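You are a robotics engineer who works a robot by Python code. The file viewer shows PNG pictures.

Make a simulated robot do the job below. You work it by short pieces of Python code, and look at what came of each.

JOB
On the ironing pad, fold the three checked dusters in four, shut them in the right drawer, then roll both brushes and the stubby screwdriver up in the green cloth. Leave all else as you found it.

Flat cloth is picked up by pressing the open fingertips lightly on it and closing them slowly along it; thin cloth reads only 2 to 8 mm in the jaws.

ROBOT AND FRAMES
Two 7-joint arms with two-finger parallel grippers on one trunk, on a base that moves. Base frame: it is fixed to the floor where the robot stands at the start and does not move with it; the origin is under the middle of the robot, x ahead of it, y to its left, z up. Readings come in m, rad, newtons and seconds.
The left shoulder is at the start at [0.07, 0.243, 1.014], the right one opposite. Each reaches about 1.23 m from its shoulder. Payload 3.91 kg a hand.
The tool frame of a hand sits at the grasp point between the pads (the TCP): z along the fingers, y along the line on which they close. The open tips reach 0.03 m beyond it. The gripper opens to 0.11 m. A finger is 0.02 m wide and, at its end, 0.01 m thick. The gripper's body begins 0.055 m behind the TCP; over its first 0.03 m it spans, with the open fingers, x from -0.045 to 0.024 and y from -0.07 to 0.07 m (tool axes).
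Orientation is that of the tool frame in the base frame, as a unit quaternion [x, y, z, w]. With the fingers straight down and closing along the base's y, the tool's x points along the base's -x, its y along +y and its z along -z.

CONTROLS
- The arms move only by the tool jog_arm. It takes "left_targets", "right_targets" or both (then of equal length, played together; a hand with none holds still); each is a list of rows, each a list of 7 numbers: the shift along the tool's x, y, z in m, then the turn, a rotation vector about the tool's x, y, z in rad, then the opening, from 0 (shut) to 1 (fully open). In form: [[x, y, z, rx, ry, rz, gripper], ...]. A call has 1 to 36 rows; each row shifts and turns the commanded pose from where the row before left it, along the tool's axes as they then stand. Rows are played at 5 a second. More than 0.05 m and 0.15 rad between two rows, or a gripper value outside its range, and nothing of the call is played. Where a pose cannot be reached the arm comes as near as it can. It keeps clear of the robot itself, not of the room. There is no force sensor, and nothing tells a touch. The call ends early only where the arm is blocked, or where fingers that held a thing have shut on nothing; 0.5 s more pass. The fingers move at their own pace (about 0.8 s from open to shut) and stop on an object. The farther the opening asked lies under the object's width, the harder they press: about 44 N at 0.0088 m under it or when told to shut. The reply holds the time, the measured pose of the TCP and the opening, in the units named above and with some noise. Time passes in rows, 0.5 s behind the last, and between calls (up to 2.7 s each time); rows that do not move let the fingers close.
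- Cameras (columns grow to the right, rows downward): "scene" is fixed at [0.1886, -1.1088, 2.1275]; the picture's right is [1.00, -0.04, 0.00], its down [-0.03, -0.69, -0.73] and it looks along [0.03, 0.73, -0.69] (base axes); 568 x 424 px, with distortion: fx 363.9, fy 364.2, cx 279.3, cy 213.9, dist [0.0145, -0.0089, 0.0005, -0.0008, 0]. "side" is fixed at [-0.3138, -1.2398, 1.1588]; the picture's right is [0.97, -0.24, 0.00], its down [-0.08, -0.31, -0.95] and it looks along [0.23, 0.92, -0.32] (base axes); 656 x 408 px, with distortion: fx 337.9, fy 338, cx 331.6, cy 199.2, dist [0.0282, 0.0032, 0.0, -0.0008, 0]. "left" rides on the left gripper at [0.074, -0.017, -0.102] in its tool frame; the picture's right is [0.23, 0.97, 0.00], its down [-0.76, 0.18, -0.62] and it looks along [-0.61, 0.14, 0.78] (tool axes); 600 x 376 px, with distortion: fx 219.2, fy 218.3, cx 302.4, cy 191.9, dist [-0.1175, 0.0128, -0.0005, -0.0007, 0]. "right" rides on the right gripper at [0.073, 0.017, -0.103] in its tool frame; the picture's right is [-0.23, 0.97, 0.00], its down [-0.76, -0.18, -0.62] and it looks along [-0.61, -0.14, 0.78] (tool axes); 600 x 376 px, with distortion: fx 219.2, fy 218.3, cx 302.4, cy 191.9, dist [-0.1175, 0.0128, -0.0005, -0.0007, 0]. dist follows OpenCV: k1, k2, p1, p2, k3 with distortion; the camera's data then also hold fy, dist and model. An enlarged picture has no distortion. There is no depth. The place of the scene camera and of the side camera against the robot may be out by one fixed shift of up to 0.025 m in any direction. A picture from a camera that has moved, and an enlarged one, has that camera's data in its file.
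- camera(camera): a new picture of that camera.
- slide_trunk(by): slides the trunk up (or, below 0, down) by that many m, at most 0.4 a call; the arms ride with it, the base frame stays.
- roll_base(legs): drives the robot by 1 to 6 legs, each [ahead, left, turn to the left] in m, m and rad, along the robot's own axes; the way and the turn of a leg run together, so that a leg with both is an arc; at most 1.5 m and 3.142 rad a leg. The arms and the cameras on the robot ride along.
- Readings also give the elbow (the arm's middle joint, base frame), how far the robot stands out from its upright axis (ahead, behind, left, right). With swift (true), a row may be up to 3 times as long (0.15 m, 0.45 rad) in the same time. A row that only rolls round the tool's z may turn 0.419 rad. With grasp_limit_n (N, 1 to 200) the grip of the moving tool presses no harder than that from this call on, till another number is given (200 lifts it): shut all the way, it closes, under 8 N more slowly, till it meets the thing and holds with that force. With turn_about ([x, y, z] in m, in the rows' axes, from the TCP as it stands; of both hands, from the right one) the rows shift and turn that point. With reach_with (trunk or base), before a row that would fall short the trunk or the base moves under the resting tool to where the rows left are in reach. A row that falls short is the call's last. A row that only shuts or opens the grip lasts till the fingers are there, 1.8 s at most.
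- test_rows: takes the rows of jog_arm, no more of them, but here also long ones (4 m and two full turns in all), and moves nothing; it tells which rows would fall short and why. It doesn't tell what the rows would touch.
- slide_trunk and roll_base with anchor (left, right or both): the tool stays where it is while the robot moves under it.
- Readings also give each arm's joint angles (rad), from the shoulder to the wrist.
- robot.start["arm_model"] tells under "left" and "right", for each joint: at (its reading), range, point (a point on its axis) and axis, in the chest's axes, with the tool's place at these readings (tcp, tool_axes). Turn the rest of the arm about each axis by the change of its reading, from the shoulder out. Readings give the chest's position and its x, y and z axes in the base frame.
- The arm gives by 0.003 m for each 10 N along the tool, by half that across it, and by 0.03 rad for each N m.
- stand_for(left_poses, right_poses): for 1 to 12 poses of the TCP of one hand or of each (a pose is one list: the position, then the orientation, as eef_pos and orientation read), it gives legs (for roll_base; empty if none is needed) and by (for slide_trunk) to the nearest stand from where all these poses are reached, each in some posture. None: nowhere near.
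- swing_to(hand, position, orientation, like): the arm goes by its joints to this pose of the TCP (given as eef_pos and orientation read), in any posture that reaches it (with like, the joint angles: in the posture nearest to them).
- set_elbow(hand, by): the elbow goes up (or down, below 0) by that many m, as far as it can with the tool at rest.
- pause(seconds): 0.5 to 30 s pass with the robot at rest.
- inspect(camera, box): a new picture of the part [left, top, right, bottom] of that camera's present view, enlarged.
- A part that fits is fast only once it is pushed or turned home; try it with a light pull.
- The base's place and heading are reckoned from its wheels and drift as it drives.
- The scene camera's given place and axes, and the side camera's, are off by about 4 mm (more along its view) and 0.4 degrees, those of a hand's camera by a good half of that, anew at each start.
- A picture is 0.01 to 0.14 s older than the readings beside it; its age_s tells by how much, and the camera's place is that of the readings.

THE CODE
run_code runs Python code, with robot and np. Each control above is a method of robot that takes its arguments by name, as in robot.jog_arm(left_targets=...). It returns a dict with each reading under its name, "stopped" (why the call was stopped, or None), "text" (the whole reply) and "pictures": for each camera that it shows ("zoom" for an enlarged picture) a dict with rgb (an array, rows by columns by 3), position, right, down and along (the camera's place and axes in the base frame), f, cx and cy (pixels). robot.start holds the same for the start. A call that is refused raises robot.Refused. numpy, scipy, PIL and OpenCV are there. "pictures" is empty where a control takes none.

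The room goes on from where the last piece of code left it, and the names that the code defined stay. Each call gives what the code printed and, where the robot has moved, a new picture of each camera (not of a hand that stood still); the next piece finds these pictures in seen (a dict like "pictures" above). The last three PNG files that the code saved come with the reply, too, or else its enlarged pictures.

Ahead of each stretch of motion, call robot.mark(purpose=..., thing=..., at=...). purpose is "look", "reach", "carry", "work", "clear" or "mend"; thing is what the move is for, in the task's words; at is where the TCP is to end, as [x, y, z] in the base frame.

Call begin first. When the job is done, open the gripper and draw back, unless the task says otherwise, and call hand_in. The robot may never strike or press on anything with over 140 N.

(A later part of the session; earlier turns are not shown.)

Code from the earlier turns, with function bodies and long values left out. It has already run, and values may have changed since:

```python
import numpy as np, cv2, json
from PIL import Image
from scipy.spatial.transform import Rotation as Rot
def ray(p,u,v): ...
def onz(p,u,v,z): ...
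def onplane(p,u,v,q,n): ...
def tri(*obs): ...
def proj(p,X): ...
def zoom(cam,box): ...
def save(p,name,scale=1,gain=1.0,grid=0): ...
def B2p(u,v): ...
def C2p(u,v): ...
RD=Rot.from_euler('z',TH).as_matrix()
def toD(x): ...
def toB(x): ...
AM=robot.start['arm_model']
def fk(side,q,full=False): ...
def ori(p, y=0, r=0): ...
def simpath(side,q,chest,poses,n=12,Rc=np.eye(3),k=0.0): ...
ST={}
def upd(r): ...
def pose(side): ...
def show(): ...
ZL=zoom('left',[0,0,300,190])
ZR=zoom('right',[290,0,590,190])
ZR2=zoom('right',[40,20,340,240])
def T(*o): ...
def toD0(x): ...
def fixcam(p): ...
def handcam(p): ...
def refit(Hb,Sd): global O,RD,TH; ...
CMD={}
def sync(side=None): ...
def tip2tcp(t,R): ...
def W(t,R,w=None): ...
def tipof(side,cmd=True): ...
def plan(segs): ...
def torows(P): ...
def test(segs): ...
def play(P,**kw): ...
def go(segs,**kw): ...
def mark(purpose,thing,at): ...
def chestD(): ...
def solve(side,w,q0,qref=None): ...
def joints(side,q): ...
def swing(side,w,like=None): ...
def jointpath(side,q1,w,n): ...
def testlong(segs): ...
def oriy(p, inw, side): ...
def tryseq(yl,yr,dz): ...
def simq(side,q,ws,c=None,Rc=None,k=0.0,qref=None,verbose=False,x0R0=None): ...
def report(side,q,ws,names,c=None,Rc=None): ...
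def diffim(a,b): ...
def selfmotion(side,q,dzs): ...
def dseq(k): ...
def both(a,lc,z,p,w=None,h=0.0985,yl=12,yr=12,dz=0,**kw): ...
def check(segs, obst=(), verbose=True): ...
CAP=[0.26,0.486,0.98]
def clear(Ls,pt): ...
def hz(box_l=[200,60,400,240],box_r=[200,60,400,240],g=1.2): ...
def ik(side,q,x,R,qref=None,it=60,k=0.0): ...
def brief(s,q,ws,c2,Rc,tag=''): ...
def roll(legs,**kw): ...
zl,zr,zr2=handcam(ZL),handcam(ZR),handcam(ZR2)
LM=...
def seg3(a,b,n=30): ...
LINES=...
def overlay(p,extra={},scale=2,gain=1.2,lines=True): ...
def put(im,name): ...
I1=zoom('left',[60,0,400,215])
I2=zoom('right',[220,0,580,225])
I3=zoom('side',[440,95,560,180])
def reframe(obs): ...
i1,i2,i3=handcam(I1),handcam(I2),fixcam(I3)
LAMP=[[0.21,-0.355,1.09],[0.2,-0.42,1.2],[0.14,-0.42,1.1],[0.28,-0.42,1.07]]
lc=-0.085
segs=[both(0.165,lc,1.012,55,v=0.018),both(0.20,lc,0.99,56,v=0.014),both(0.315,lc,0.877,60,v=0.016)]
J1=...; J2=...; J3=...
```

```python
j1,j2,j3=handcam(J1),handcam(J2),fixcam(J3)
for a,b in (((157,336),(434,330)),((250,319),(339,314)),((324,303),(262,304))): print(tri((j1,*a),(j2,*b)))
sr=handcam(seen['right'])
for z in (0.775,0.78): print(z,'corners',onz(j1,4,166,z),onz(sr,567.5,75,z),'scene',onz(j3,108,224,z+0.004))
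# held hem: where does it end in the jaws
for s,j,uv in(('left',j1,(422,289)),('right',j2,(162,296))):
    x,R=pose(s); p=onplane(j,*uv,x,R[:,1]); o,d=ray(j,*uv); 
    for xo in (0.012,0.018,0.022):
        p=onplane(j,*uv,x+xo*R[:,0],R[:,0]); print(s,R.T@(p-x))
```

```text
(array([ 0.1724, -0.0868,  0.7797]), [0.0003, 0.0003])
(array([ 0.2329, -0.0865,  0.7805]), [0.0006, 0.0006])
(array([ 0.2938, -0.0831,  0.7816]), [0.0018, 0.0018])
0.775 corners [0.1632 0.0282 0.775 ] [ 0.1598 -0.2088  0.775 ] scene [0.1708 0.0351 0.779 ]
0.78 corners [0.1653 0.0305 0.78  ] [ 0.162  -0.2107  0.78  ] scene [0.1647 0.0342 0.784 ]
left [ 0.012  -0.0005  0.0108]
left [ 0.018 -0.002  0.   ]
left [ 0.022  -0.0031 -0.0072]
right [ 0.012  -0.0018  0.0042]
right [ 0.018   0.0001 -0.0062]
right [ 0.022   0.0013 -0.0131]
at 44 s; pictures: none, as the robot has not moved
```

```python
lc=-0.089
segs=[both(0.272,lc,0.864,56,v=0.016),both(0.222,lc,0.828,50,v=0.015),both(0.19,lc,0.794,45,v=0.012)]
if check(segs,LAMP):
    mark('work','red checked duster',segs[-1]['left'][0]); go(segs); show()
    J3=zoom('side',[440,115,540,180]); put(overlay(fixcam(J3),lines=False),'i3.png')
    put(overlay(handcam(zoom('left',[60,0,460,250])),lines=False),'i1.png'); put(overlay(handcam(zoom('right',[140,0,540,250])),lines=False),'i2.png')
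```

```text
l rows 13 lim j3 0.36 min|j6| 0.94 err 0.000 elb minz 1.24 minl 0.45 end [ 1.82  0.24 -2.2   1.98  0.69 -1.19  0.71] [0.13 0.45 1.24] clear [0.335, 0.428, 0.406, 0.394]
r rows 13 lim j3 0.46 min|j6| 0.50 err 0.000 elb minz 1.14 minl -0.49 end [ 1.67  1.06 -2.06  1.98  0.85 -0.5  -0.55] [-0.35 -0.49  1.14] clear [0.085, 0.192, 0.15, 0.116]
right off [0.002  0.0002 0.0016] [ 0.005  -0.0046 -0.0002]
l tcp [0.1695 0.0166 0.8152] z [ 0.7  -0.21 -0.69] x [ 0.15  0.98 -0.14] w 0.0019 elb [0.13 0.46 1.24] q [ 1.81  0.24 -2.2   1.97  0.68 -1.2   0.7 ]
r tcp [ 0.1712 -0.1936  0.8163] z [ 0.69  0.21 -0.69] x [ 0.15 -0.98 -0.15] w 0.0019 elb [-0.35 -0.49  1.14] q [ 1.65  1.06 -2.03  1.98  0.84 -0.5  -0.55]
t 47.3 chest [-0.5188  0.2732  1.1323] head -14.948805169784052
at 47 s; pictures: scene, right, left, side, i3.png, i1.png, i2.png
```

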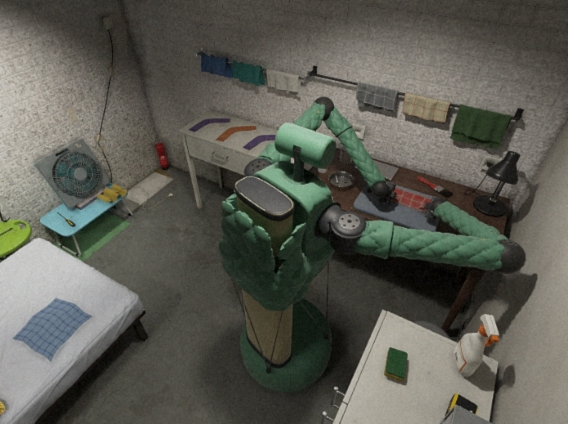

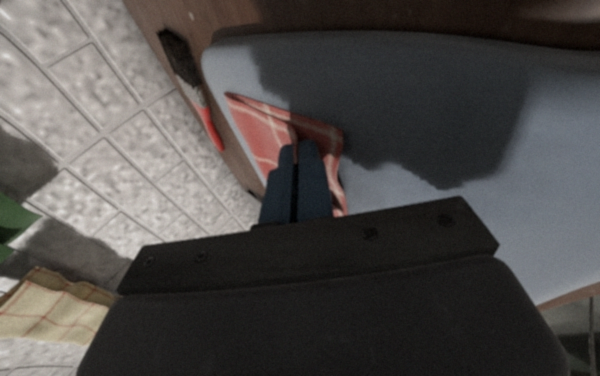

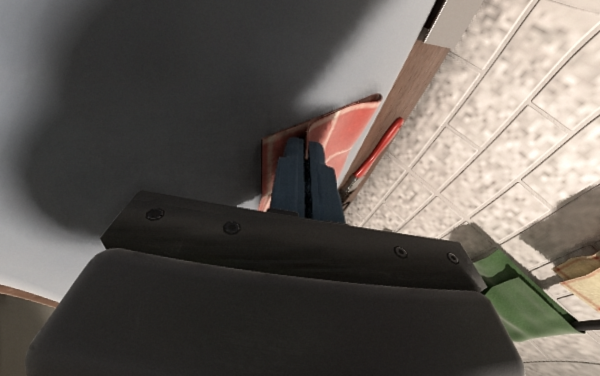

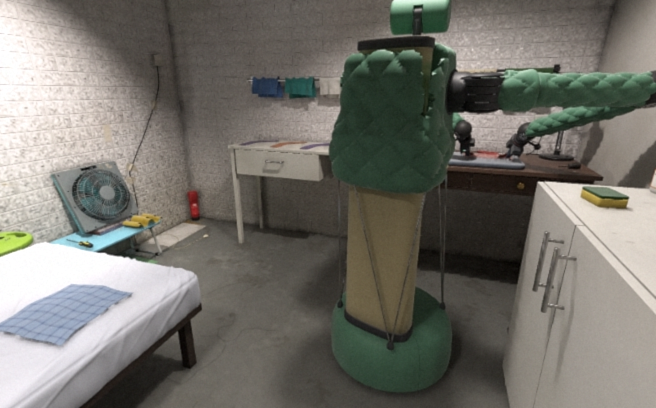

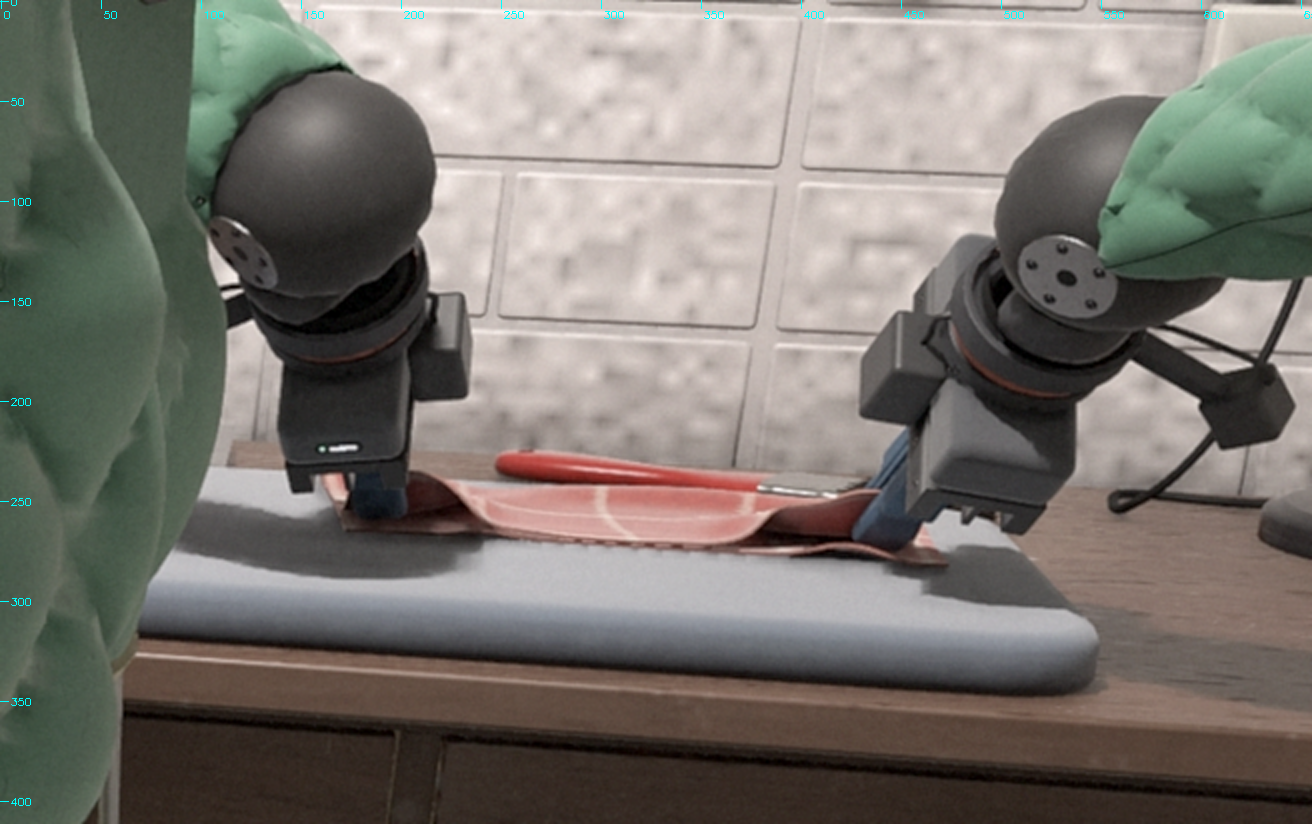

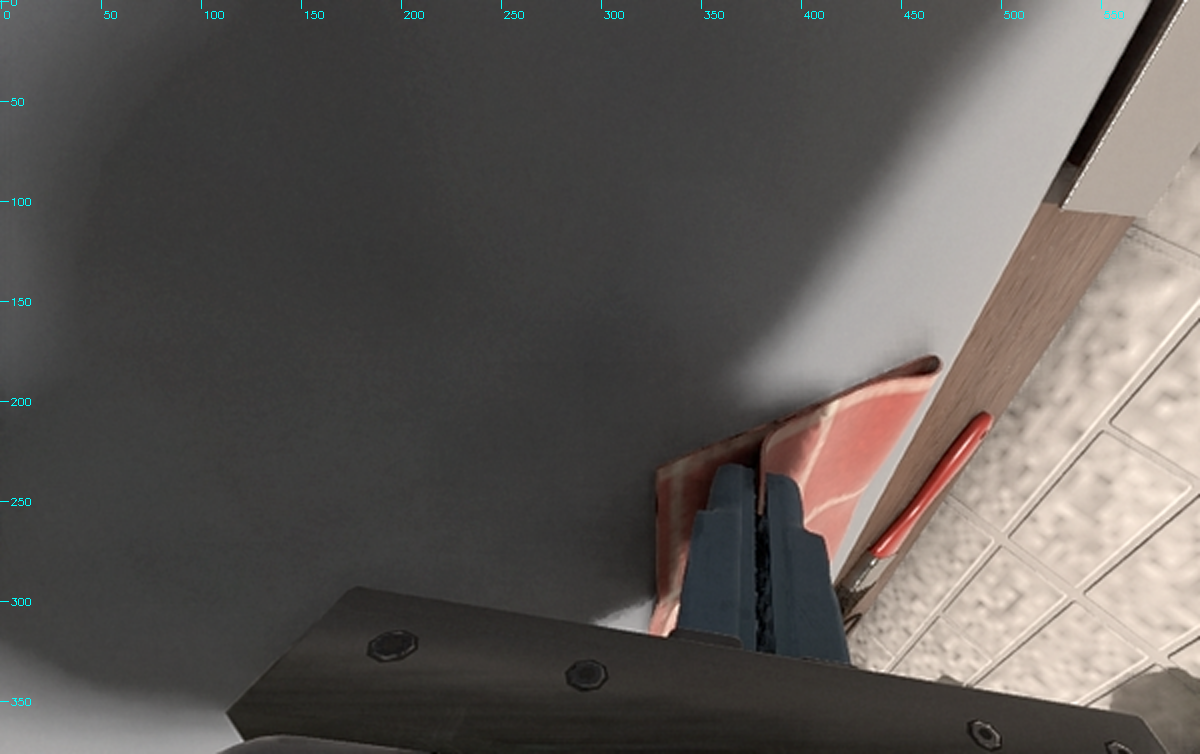

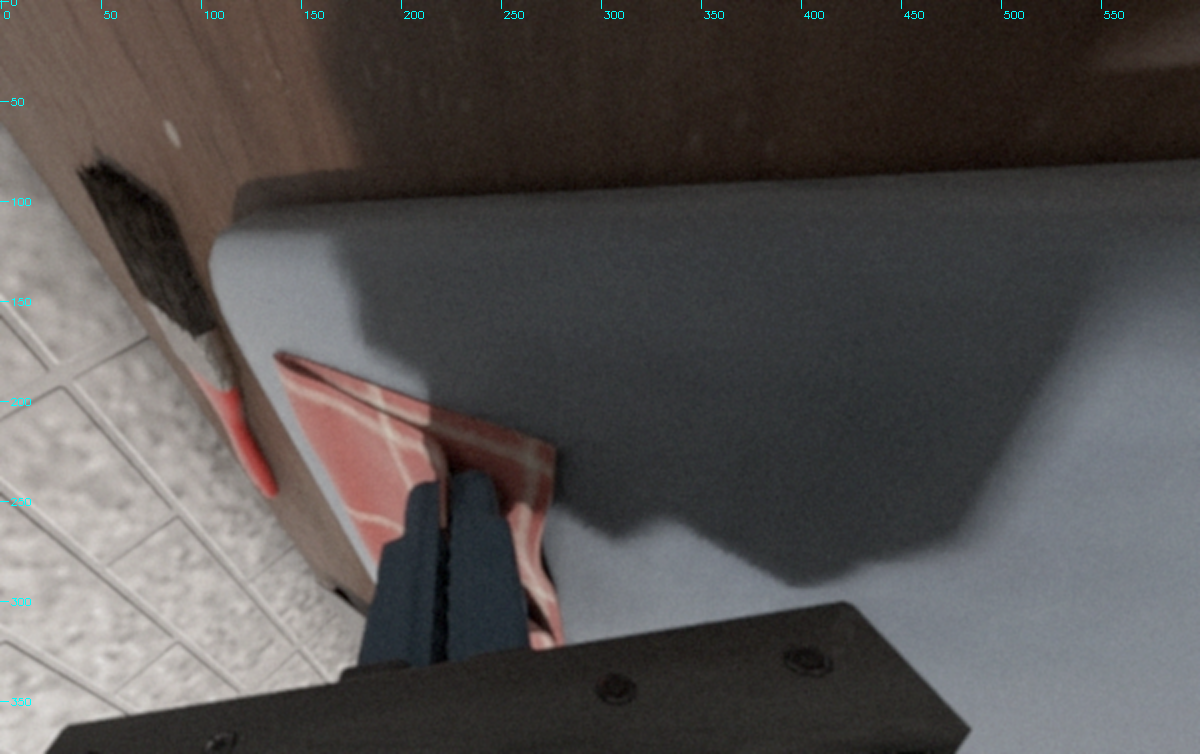

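```python
def segdist(p,a,b):
    p=np.array(p); t=np.clip((p-a)@(b-a)/((b-a)@(b-a)),0,1); return np.linalg.norm(p-a-t*(b-a))
def check(segs,obst=(),verbose=True,j6min=0.25):
    P=plan(segs) if isinstance(segs,list) else segs; c,Rc=chestD(); ok=True
    for s,L in P.items():
        q=np.array(ST[s+'_joint angles']); d=CMD[s][0]-joints(s,q)[2]
        Q=np.vstack(simq(s,q,[[w[0]-d,w[1]] for w in L])); rg=np.array(AM[s]['range'])
        marg=np.minimum(Q[:,:7]-rg[:,0],rg[:,1]-Q[:,:7]).min(0); JJ=[joints(s,qq) for qq in Q[:,:7]]; E=np.array([j[0] for j in JJ])
        cl=[round(min(clear(L,o),min(min(segdist(o,j[0],j[1]+d)-0.055,np.linalg.norm(j[0]-o)-0.075) for j in JJ)),3) for o in obst]
        if verbose: print(s[0],'rows',len(L),'lim j%d %.2f'%(marg.argmin()+1,marg.min()),'min|j6| %.2f'%np.abs(Q[:,5]).min(),'err %.3f'%Q[:,7].max(),'elb minz %.2f minl %.2f'%(E[:,2].min(),E[:,1].min()),'end',np.round(Q[-1,:7],2),np.round(E[-1],2),'clear',[float(v) for v in cl])
        m2=marg.copy(); m2[2]+=0.05
        ok&= m2.min()>0.06 and np.abs(Q[:,5]).min()>j6min and E[:,1].min()>-0.51 and E[:,2].min()>0.93 and Q[:,7].max()<0.003 and all(v>0.02 for v in cl)
    return bool(ok)
def vert(lean=0,yaw=0):
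    # fingers down, closing along the desk's length; lean>0 puts the wrist to the right
    return Rot.from_euler('z',yaw,degrees=True).as_matrix()@Rot.from_euler('x',lean,degrees=True).as_matrix()@ori(90,0,0)
print(vert(20)[:,2])
rel=[both(0.197,lc,0.801,45,0.02,n=3),both(0.15,lc,0.808,45,0.02,v=0.016)]
nxt=[dict(left=W([0.14,0.08,0.87],oriy(40,8,'left'),0.04),right=W([0.16,-0.15,0.86],ori(62,5,-60),0.04),v=0.03),dict(left=W([0.2,0.26,0.97],oriy(20,5,'left'),0.05),right=W([0.225,0.012,0.84],vert(-4),0.045),v=0.035)]
ok=check(rel+nxt,LAMP+[CAP])
fold=[dict(right=W([0.228,0.012,0.78],vert(-4))),dict(right=W([0.228,-0.09,0.86],vert(10))),dict(right=W([0.228,-0.175,0.795],vert(30))),dict(right=W([0.228,-0.21,0.81],vert(30)))]
check(rel+nxt+fold,LAMP)
if ok:
    mark('clear','red checked duster',rel[-1]['left'][0]); go(rel)
    mark('reach','red checked duster',nxt[-1]['right'][0]); go(nxt); show()
    K1=zoom('right',[100,0,500,250]); put(overlay(handcam(K1)),'i2.png')
    K2=zoom('side',[440,115,540,180]); put(overlay(fixcam(K2),lines=False),'i3.png')
```

```text
[ 0.      0.342  -0.9397]
l rows 20 lim j4 0.11 min|j6| 1.18 err 0.000 elb minz 1.24 minl 0.45 end [ 2.15  0.6  -2.43  2.4   0.38 -1.5   0.72] [0.06 0.67 1.36] clear [0.373, 0.478, 0.425, 0.439, 0.193]
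r rows 20 lim j4 0.44 min|j6| 0.50 err 0.000 elb minz 1.14 minl -0.50 end [ 1.7   0.51 -1.86  1.69  1.61 -1.39  0.91] [-0.11 -0.33  1.18] clear [0.177, 0.24, 0.189, 0.232, 0.394]
l rows 30 lim j4 0.11 min|j6| 1.18 err 0.000 elb minz 1.24 minl 0.45 end [ 2.15  0.6  -2.43  2.4   0.38 -1.5   0.72] [0.06 0.67 1.36] clear [0.373, 0.478, 0.425, 0.439]
r rows 30 lim j4 0.44 min|j6| 0.50 err 0.000 elb minz 1.08 minl -0.50 end [ 1.47  0.86 -1.65  1.45  2.04 -1.26  0.21] [-0.25 -0.45  1.09] clear [0.033, 0.152, 0.053, 0.077]
l tcp [0.172  0.2639 0.9791] z [ 0.94 -0.09 -0.34] x [ 0.08  1.   -0.03] w 0.05 elb [0.08 0.72 1.27] q [ 1.95  0.74 -2.2   2.4   0.31 -1.59  0.51]
r tcp [0.2269 0.0143 0.8688] z [-0.   -0.07 -1.  ] x [-1. -0.  0.] w 0.0435 elb [-0.11 -0.33  1.18] q [ 1.7   0.52 -1.86  1.7   1.6  -1.38  0.91]
t 53.8 chest [-0.5163  0.2769  1.1327] head -14.948805169784052
at 54 s; pictures: scene, right, left, side, i2.png, i3.png
```

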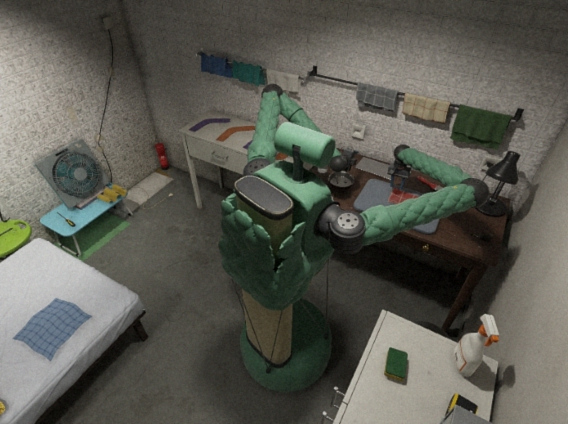

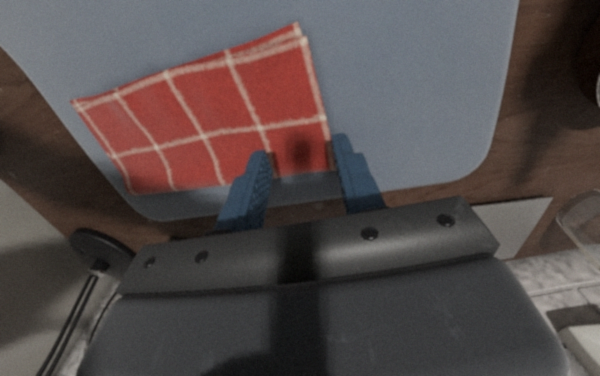

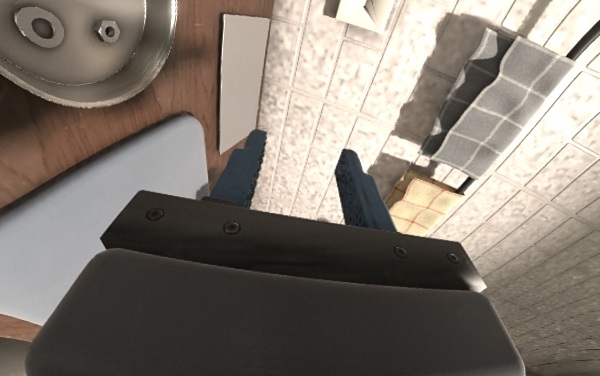

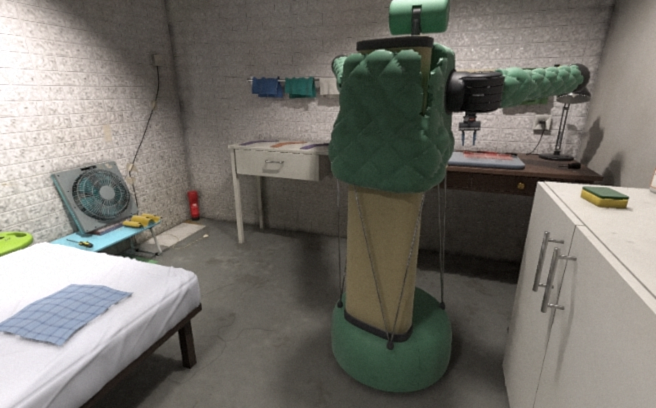

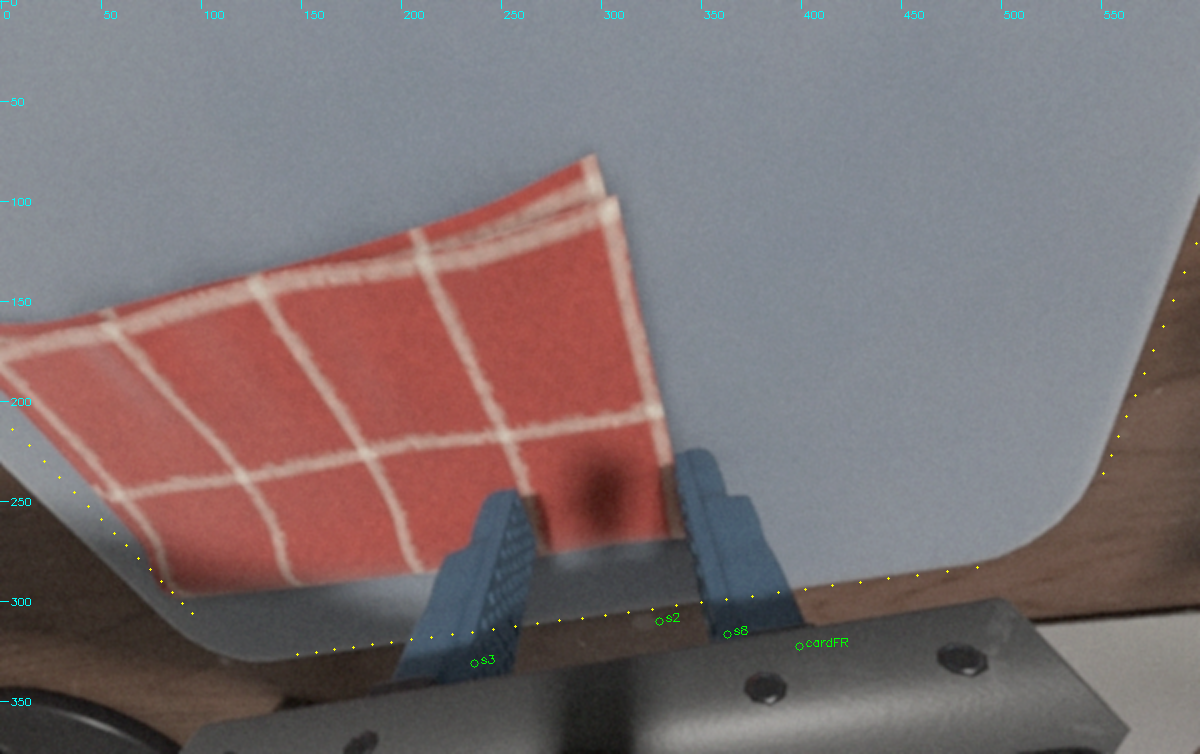

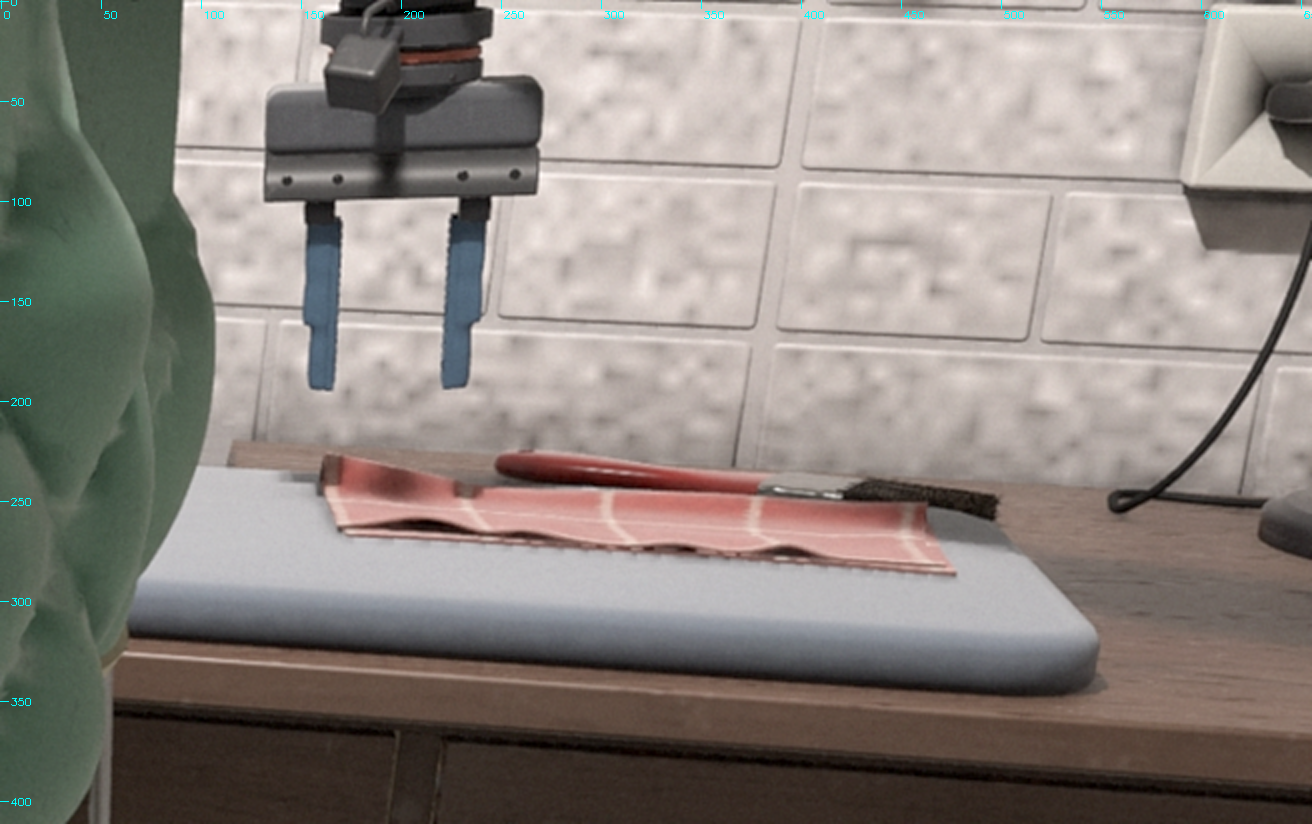

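```python
def topview(p,z,ar=(0.0,0.36),lr=(-0.28,0.22),ppm=2000,gain=1.2,marks={}):
    H=int((ar[1]-ar[0])*ppm); Wd=int((lr[1]-lr[0])*ppm)
    A,Lg=np.meshgrid(ar[1]-(np.arange(H)+.5)/ppm,lr[1]-(np.arange(Wd)+.5)/ppm,indexing='ij')
    X=np.stack([A,Lg,np.full_like(A,z)],-1)-p['position']
    zc=X@p['along']; x=(X@p['right'])/np.maximum(zc,1e-3); y=(X@p['down'])/np.maximum(zc,1e-3); r2=x*x+y*y
    k=np.array(p.get('dist',np.zeros(5))); f=1+k[0]*r2+k[1]*r2*r2
    xd=x*f+2*k[2]*x*y+k[3]*(r2+2*x*x); yd=y*f+k[2]*(r2+2*y*y)+2*k[3]*x*y
    u=p['f']*xd+p['cx']; v=p.get('fy',p['f'])*yd+p['cy']; u[(zc<0.01)|(r2>9)]=-10
    im=cv2.remap(p['rgb'],u.astype(np.float32),v.astype(np.float32),cv2.INTER_CUBIC)
    im=np.ascontiguousarray(np.clip(255*(im/255.)**(1/gain),0,255).astype(np.uint8))
    for a in np.arange(np.ceil(ar[0]/0.02)*0.02,ar[1],0.02):
        Y=int((ar[1]-a)*ppm); cv2.putText(im,'%.2f'%a,(2,Y+4),0,0.35,(255,255,0),1)
        for l in np.arange(np.ceil(lr[0]/0.02)*0.02,lr[1],0.02): cv2.circle(im,(int((lr[1]-l)*ppm),Y),1,(0,255,255),-1)
    for l in np.arange(np.ceil(lr[0]/0.04)*0.04,lr[1],0.04): cv2.putText(im,'%.2f'%l,(int((lr[1]-l)*ppm)-15,12),0,0.35,(255,255,0),1)
    for kname,m in marks.items(): cv2.circle(im,(int((lr[1]-m[1])*ppm),int((ar[1]-m[0])*ppm)),5,(0,255,0),1)
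    return im
put(topview(handcam(seen['right']),0.781),'t.png')
k1=handcam(K1); print(onz(k1,296,76,0.779),onz(k1,308,97,0.782),onz(k1,332,204,0.782),onz(k1,48,247,0.782))
k2=fixcam(K2); x,R=pose('right'); print(proj(k2,[x+R@[0.01,s*0.0265,0.03] for s in(1,-1)]),'seen (160,194),(227,193)')
```

```text
[0.1479 0.0218 0.779 ] [0.1586 0.0266 0.782 ] [0.2234 0.0305 0.782 ] [ 0.2104 -0.2226  0.782 ]
[[170.8692 194.3168]
 [234.6877 193.3839]] seen (160,194),(227,193)
at 54 s; pictures: t.png
```

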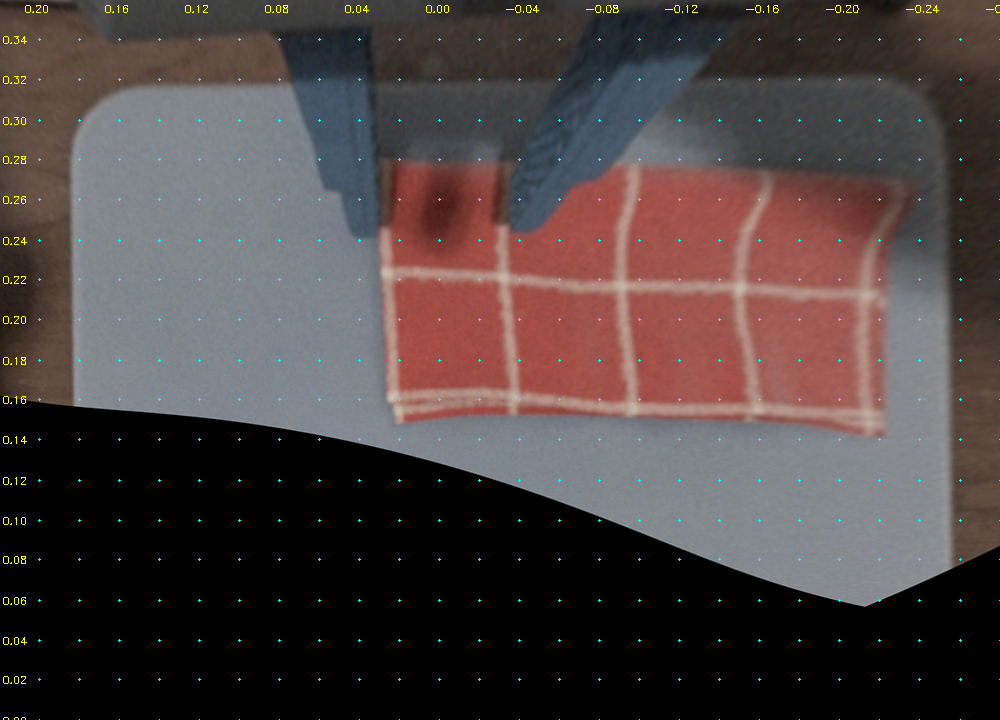

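```python
k2c=dict(k2); k2c['cx']=k2['cx']-9
print(proj(k2c,[[0.148,0.022,0.779],[0.143,-0.222,0.779],[0.22,0.03,0.78],[0.22,0.03,0.79]]),'seen (170,267),(478,287)')
print(tri((k1,296,76),(k2c,170,267)))
sr=handcam(seen['right']); print(tri((sr,71,101),(k2c,478,287)))
print(k2['f'],(x-k2['position'])@k2['along'])
```

```text
[[177.3146 274.0575]
 [488.0126 293.4396]
 [164.1034 257.1487]
 [165.4775 246.2183]] seen (170,267),(478,287)
(array([0.1482, 0.0255, 0.7849]), [0.0032, 0.0032])
(array([ 0.1426, -0.2139,  0.7845]), [0.0006, 0.0006])
2146.1 1.9187975359930594
at 54 s; pictures: none, as the robot has not moved
```

```python
def dev(side):
    x,R=pose(side); return x-CMD[side][0]
segs=[dict(right=W([0.21,0.0135,0.80],vert(-4),0.045),v=0.02),dict(right=W([0.21,0.0135,0.7815],vert(-4)),v=0.006)]
mark('reach','red checked duster',segs[-1]['right'][0]); go(segs); print(dev('right')); show()
def sideview(box=[440,130,520,182],name='i3.png'):
    p=fixcam(zoom('side',box)); put(overlay(p,lines=False),name); return p
k3=sideview(); put(overlay(handcam(zoom('right',[200,60,400,220])),lines=False),'i2.png')
```

```text
right off [0.0012 0.     0.0044] [ 0.0063 -0.0002  0.0016]
[0.0012 0.     0.0044]
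l tcp [0.1712 0.2636 0.9796] z [ 0.94 -0.09 -0.34] x [ 0.08  1.   -0.03] w 0.05 elb [0.08 0.72 1.27] q [ 1.95  0.74 -2.2   2.4   0.31 -1.59  0.51]
r tcp [0.2112 0.0156 0.8158] z [ 0.   -0.06 -1.  ] x [-1. -0. -0.] w 0.0433 elb [-0.11 -0.33  1.16] q [ 1.64  0.52 -1.89  1.72  1.54 -1.32  0.94]
t 55.5 chest [-0.5178  0.2771  1.1332] head -14.948805169784052
at 56 s; pictures: scene, right, side, i3.png, i2.png
```

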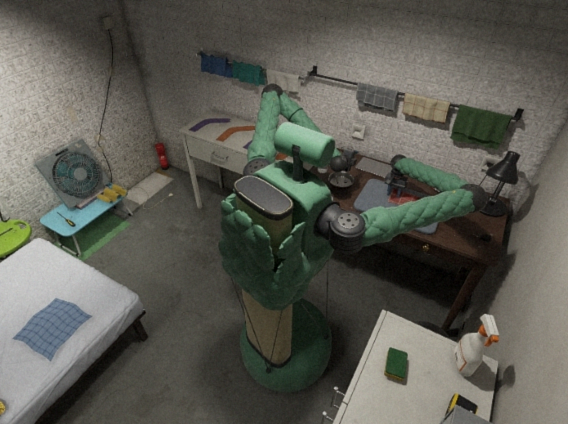

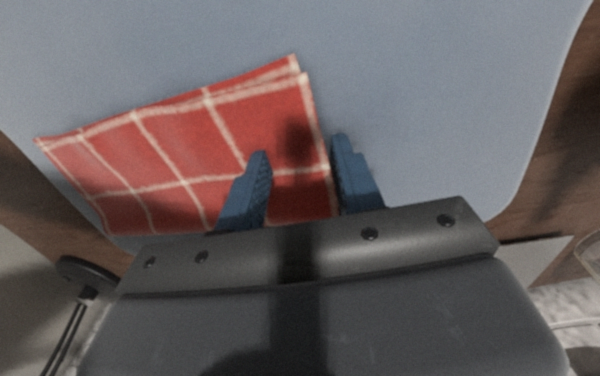

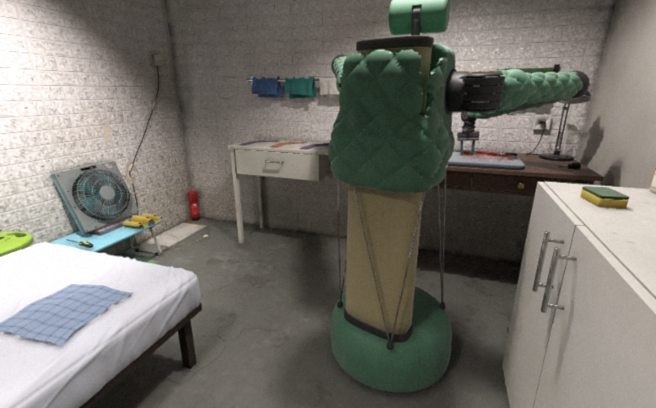

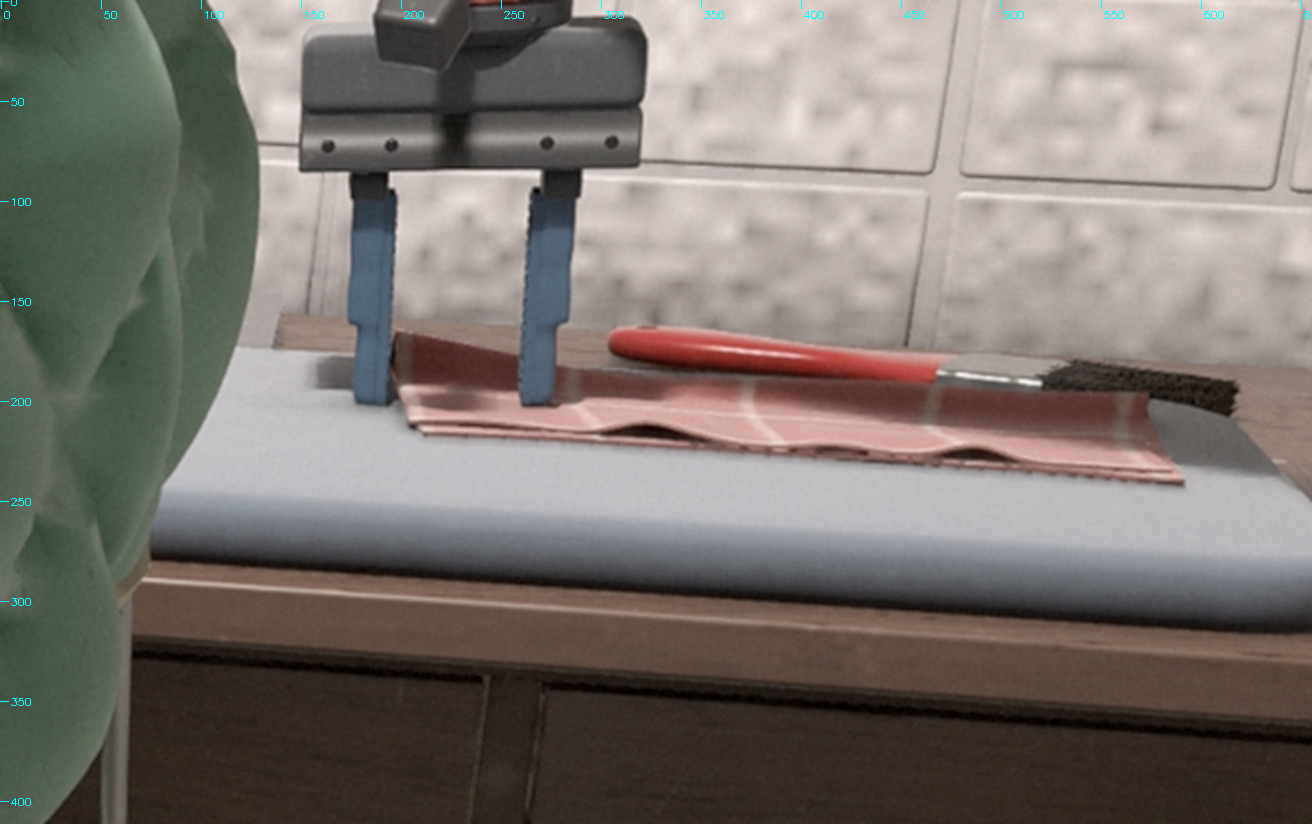

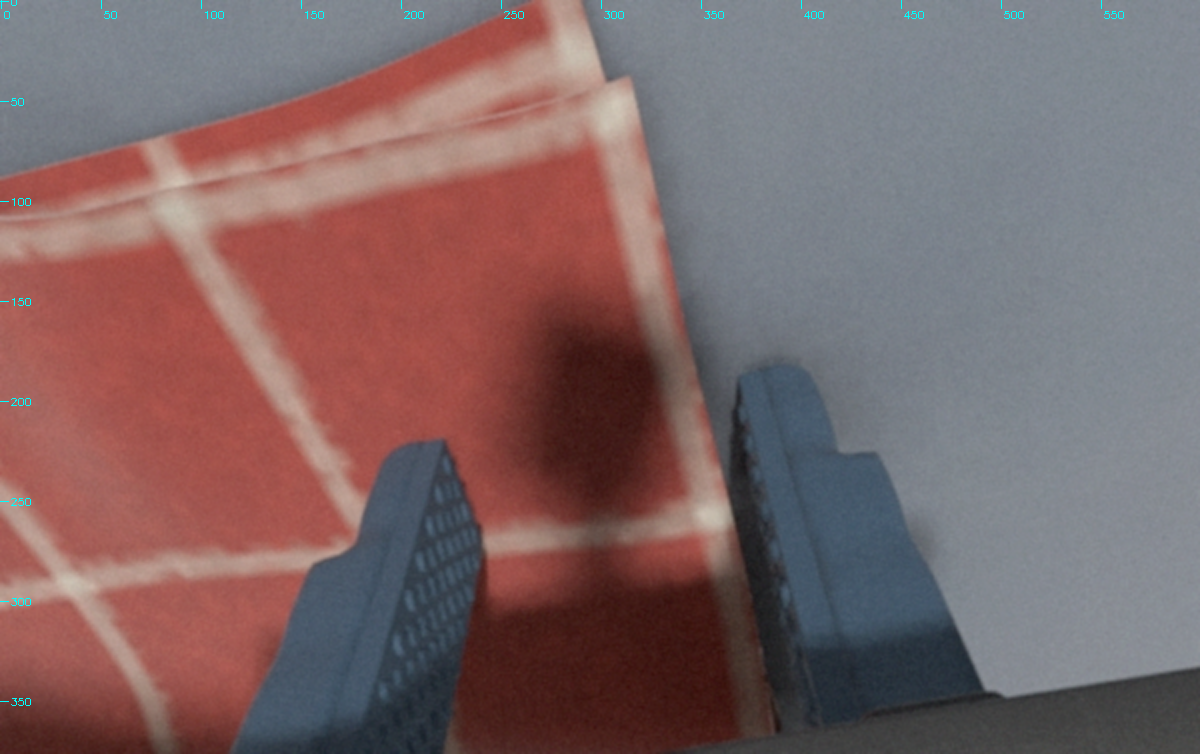

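```python
segs=[dict(right=W([0.21,0.0135,0.784],vert(-4),0.044),n=1),dict(right=W([0.21,-0.005,0.7835],vert(-7),0.006),n=10),dict(right=W([0.21,-0.005,0.784],vert(-7),0.0),n=2)]
mark('reach','red checked duster',segs[-1]['right'][0]); go(segs); print(dev('right')); show()
k3=sideview(); put(overlay(handcam(zoom('right',[200,60,400,220])),lines=False),'i2.png')
```

```text
right off [0.0017 0.0007 0.0034] [0.0049 0.0012 0.0034]
[0.0017 0.0007 0.0034]
l tcp [0.1718 0.264  0.9792] z [ 0.94 -0.09 -0.34] x [ 0.08  1.   -0.03] w 0.05 elb [0.08 0.72 1.27] q [ 1.95  0.74 -2.2   2.4   0.31 -1.59  0.51]
r tcp [ 0.2117 -0.0006  0.8172] z [-0.   -0.12 -0.99] x [-1. -0.  0.] w 0.0046 elb [-0.12 -0.33  1.16] q [ 1.65  0.53 -1.91  1.72  1.52 -1.36  0.94]
t 63.0 chest [-0.5174  0.2778  1.1329] head -14.948805169784052
at 63 s; pictures: scene, right, side, i3.png, i2.png
```

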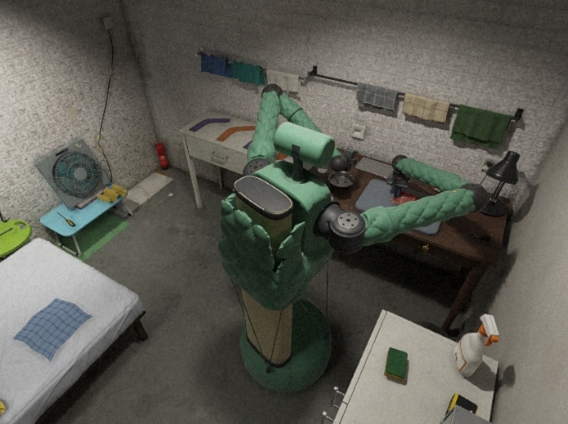

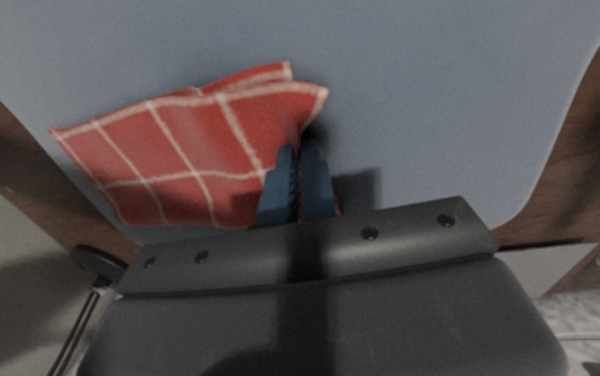

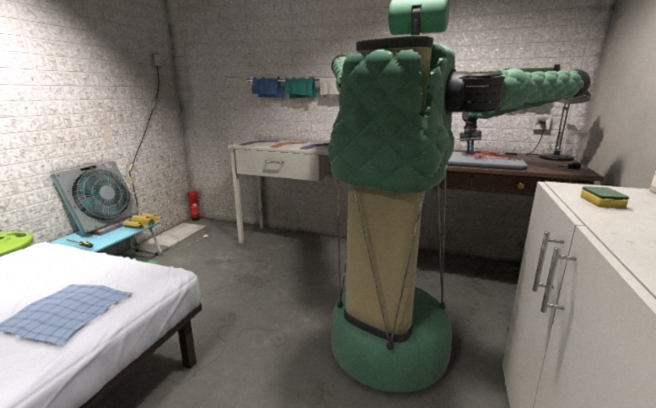

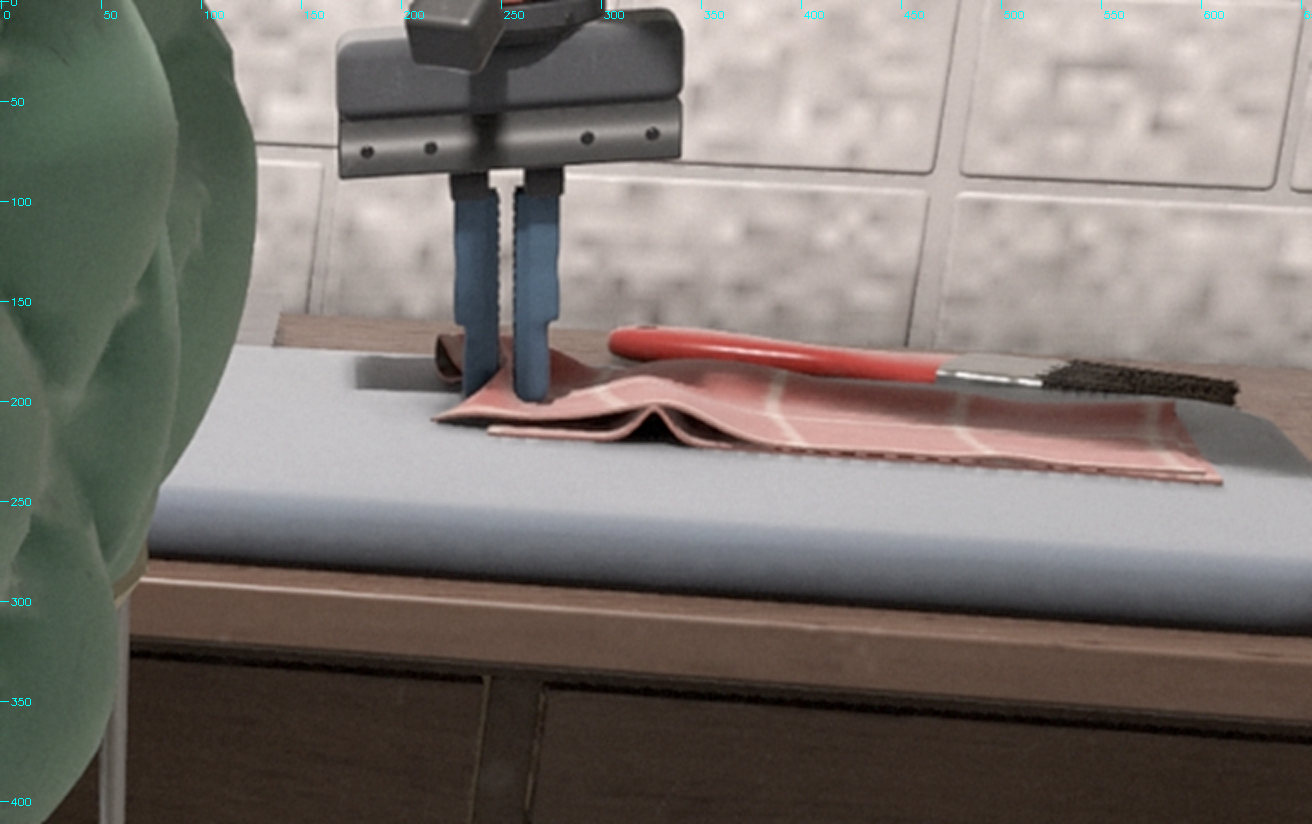

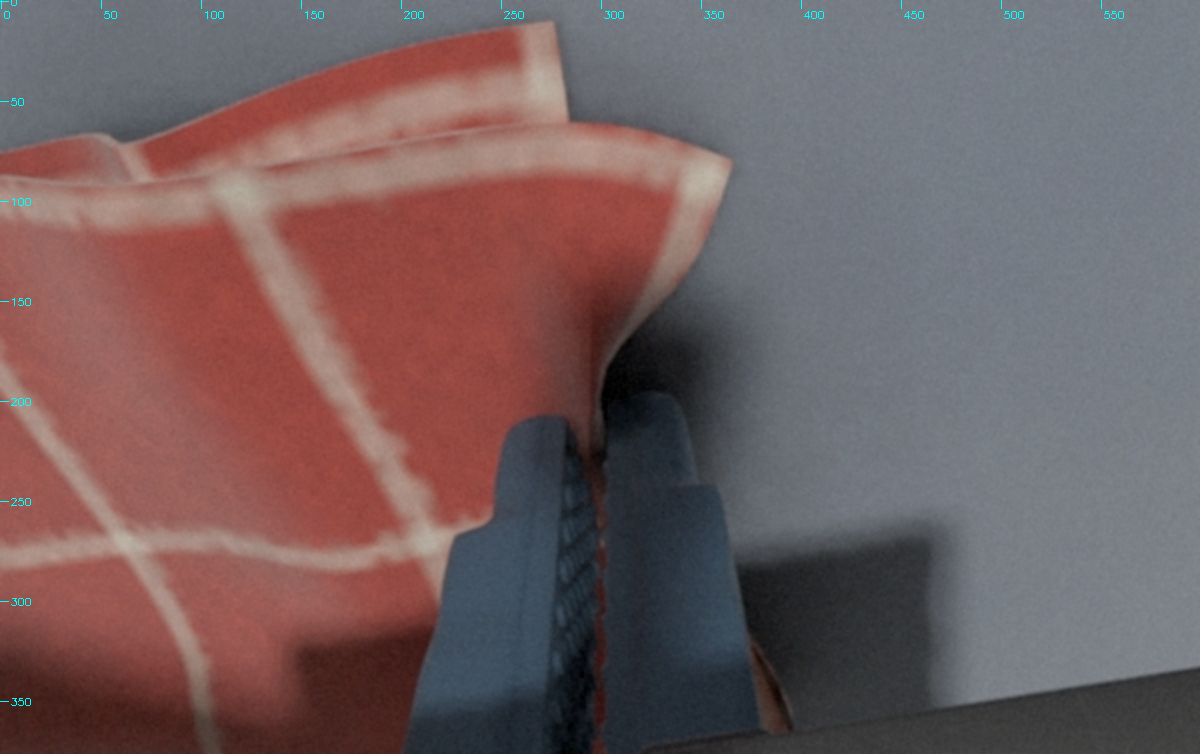

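```python
segs=[dict(right=W([0.21,-0.02,0.82],vert(-3),0.0),v=0.012)]
mark('work','red checked duster',segs[-1]['right'][0]); go(segs); print(dev('right')); show()
k3=sideview(); put(overlay(handcam(zoom('right',[170,40,430,220])),lines=False),'i2.png')
```

```text
[ 0.0016 -0.0006 -0.0006]
l tcp [0.1718 0.2633 0.9794] z [ 0.94 -0.09 -0.34] x [ 0.08  1.   -0.03] w 0.05 elb [0.08 0.72 1.27] q [ 1.95  0.74 -2.2   2.4   0.31 -1.59  0.51]
r tcp [ 0.2116 -0.019   0.8494] z [ 0.   -0.05 -1.  ] x [-1. -0. -0.] w 0.0029 elb [-0.14 -0.35  1.17] q [ 1.68  0.58 -1.88  1.74  1.58 -1.35  0.88]
t 64.3 chest [-0.5166  0.2766  1.1321] head -14.948805169784052
at 64 s; pictures: scene, right, side, i3.png, i2.png
```

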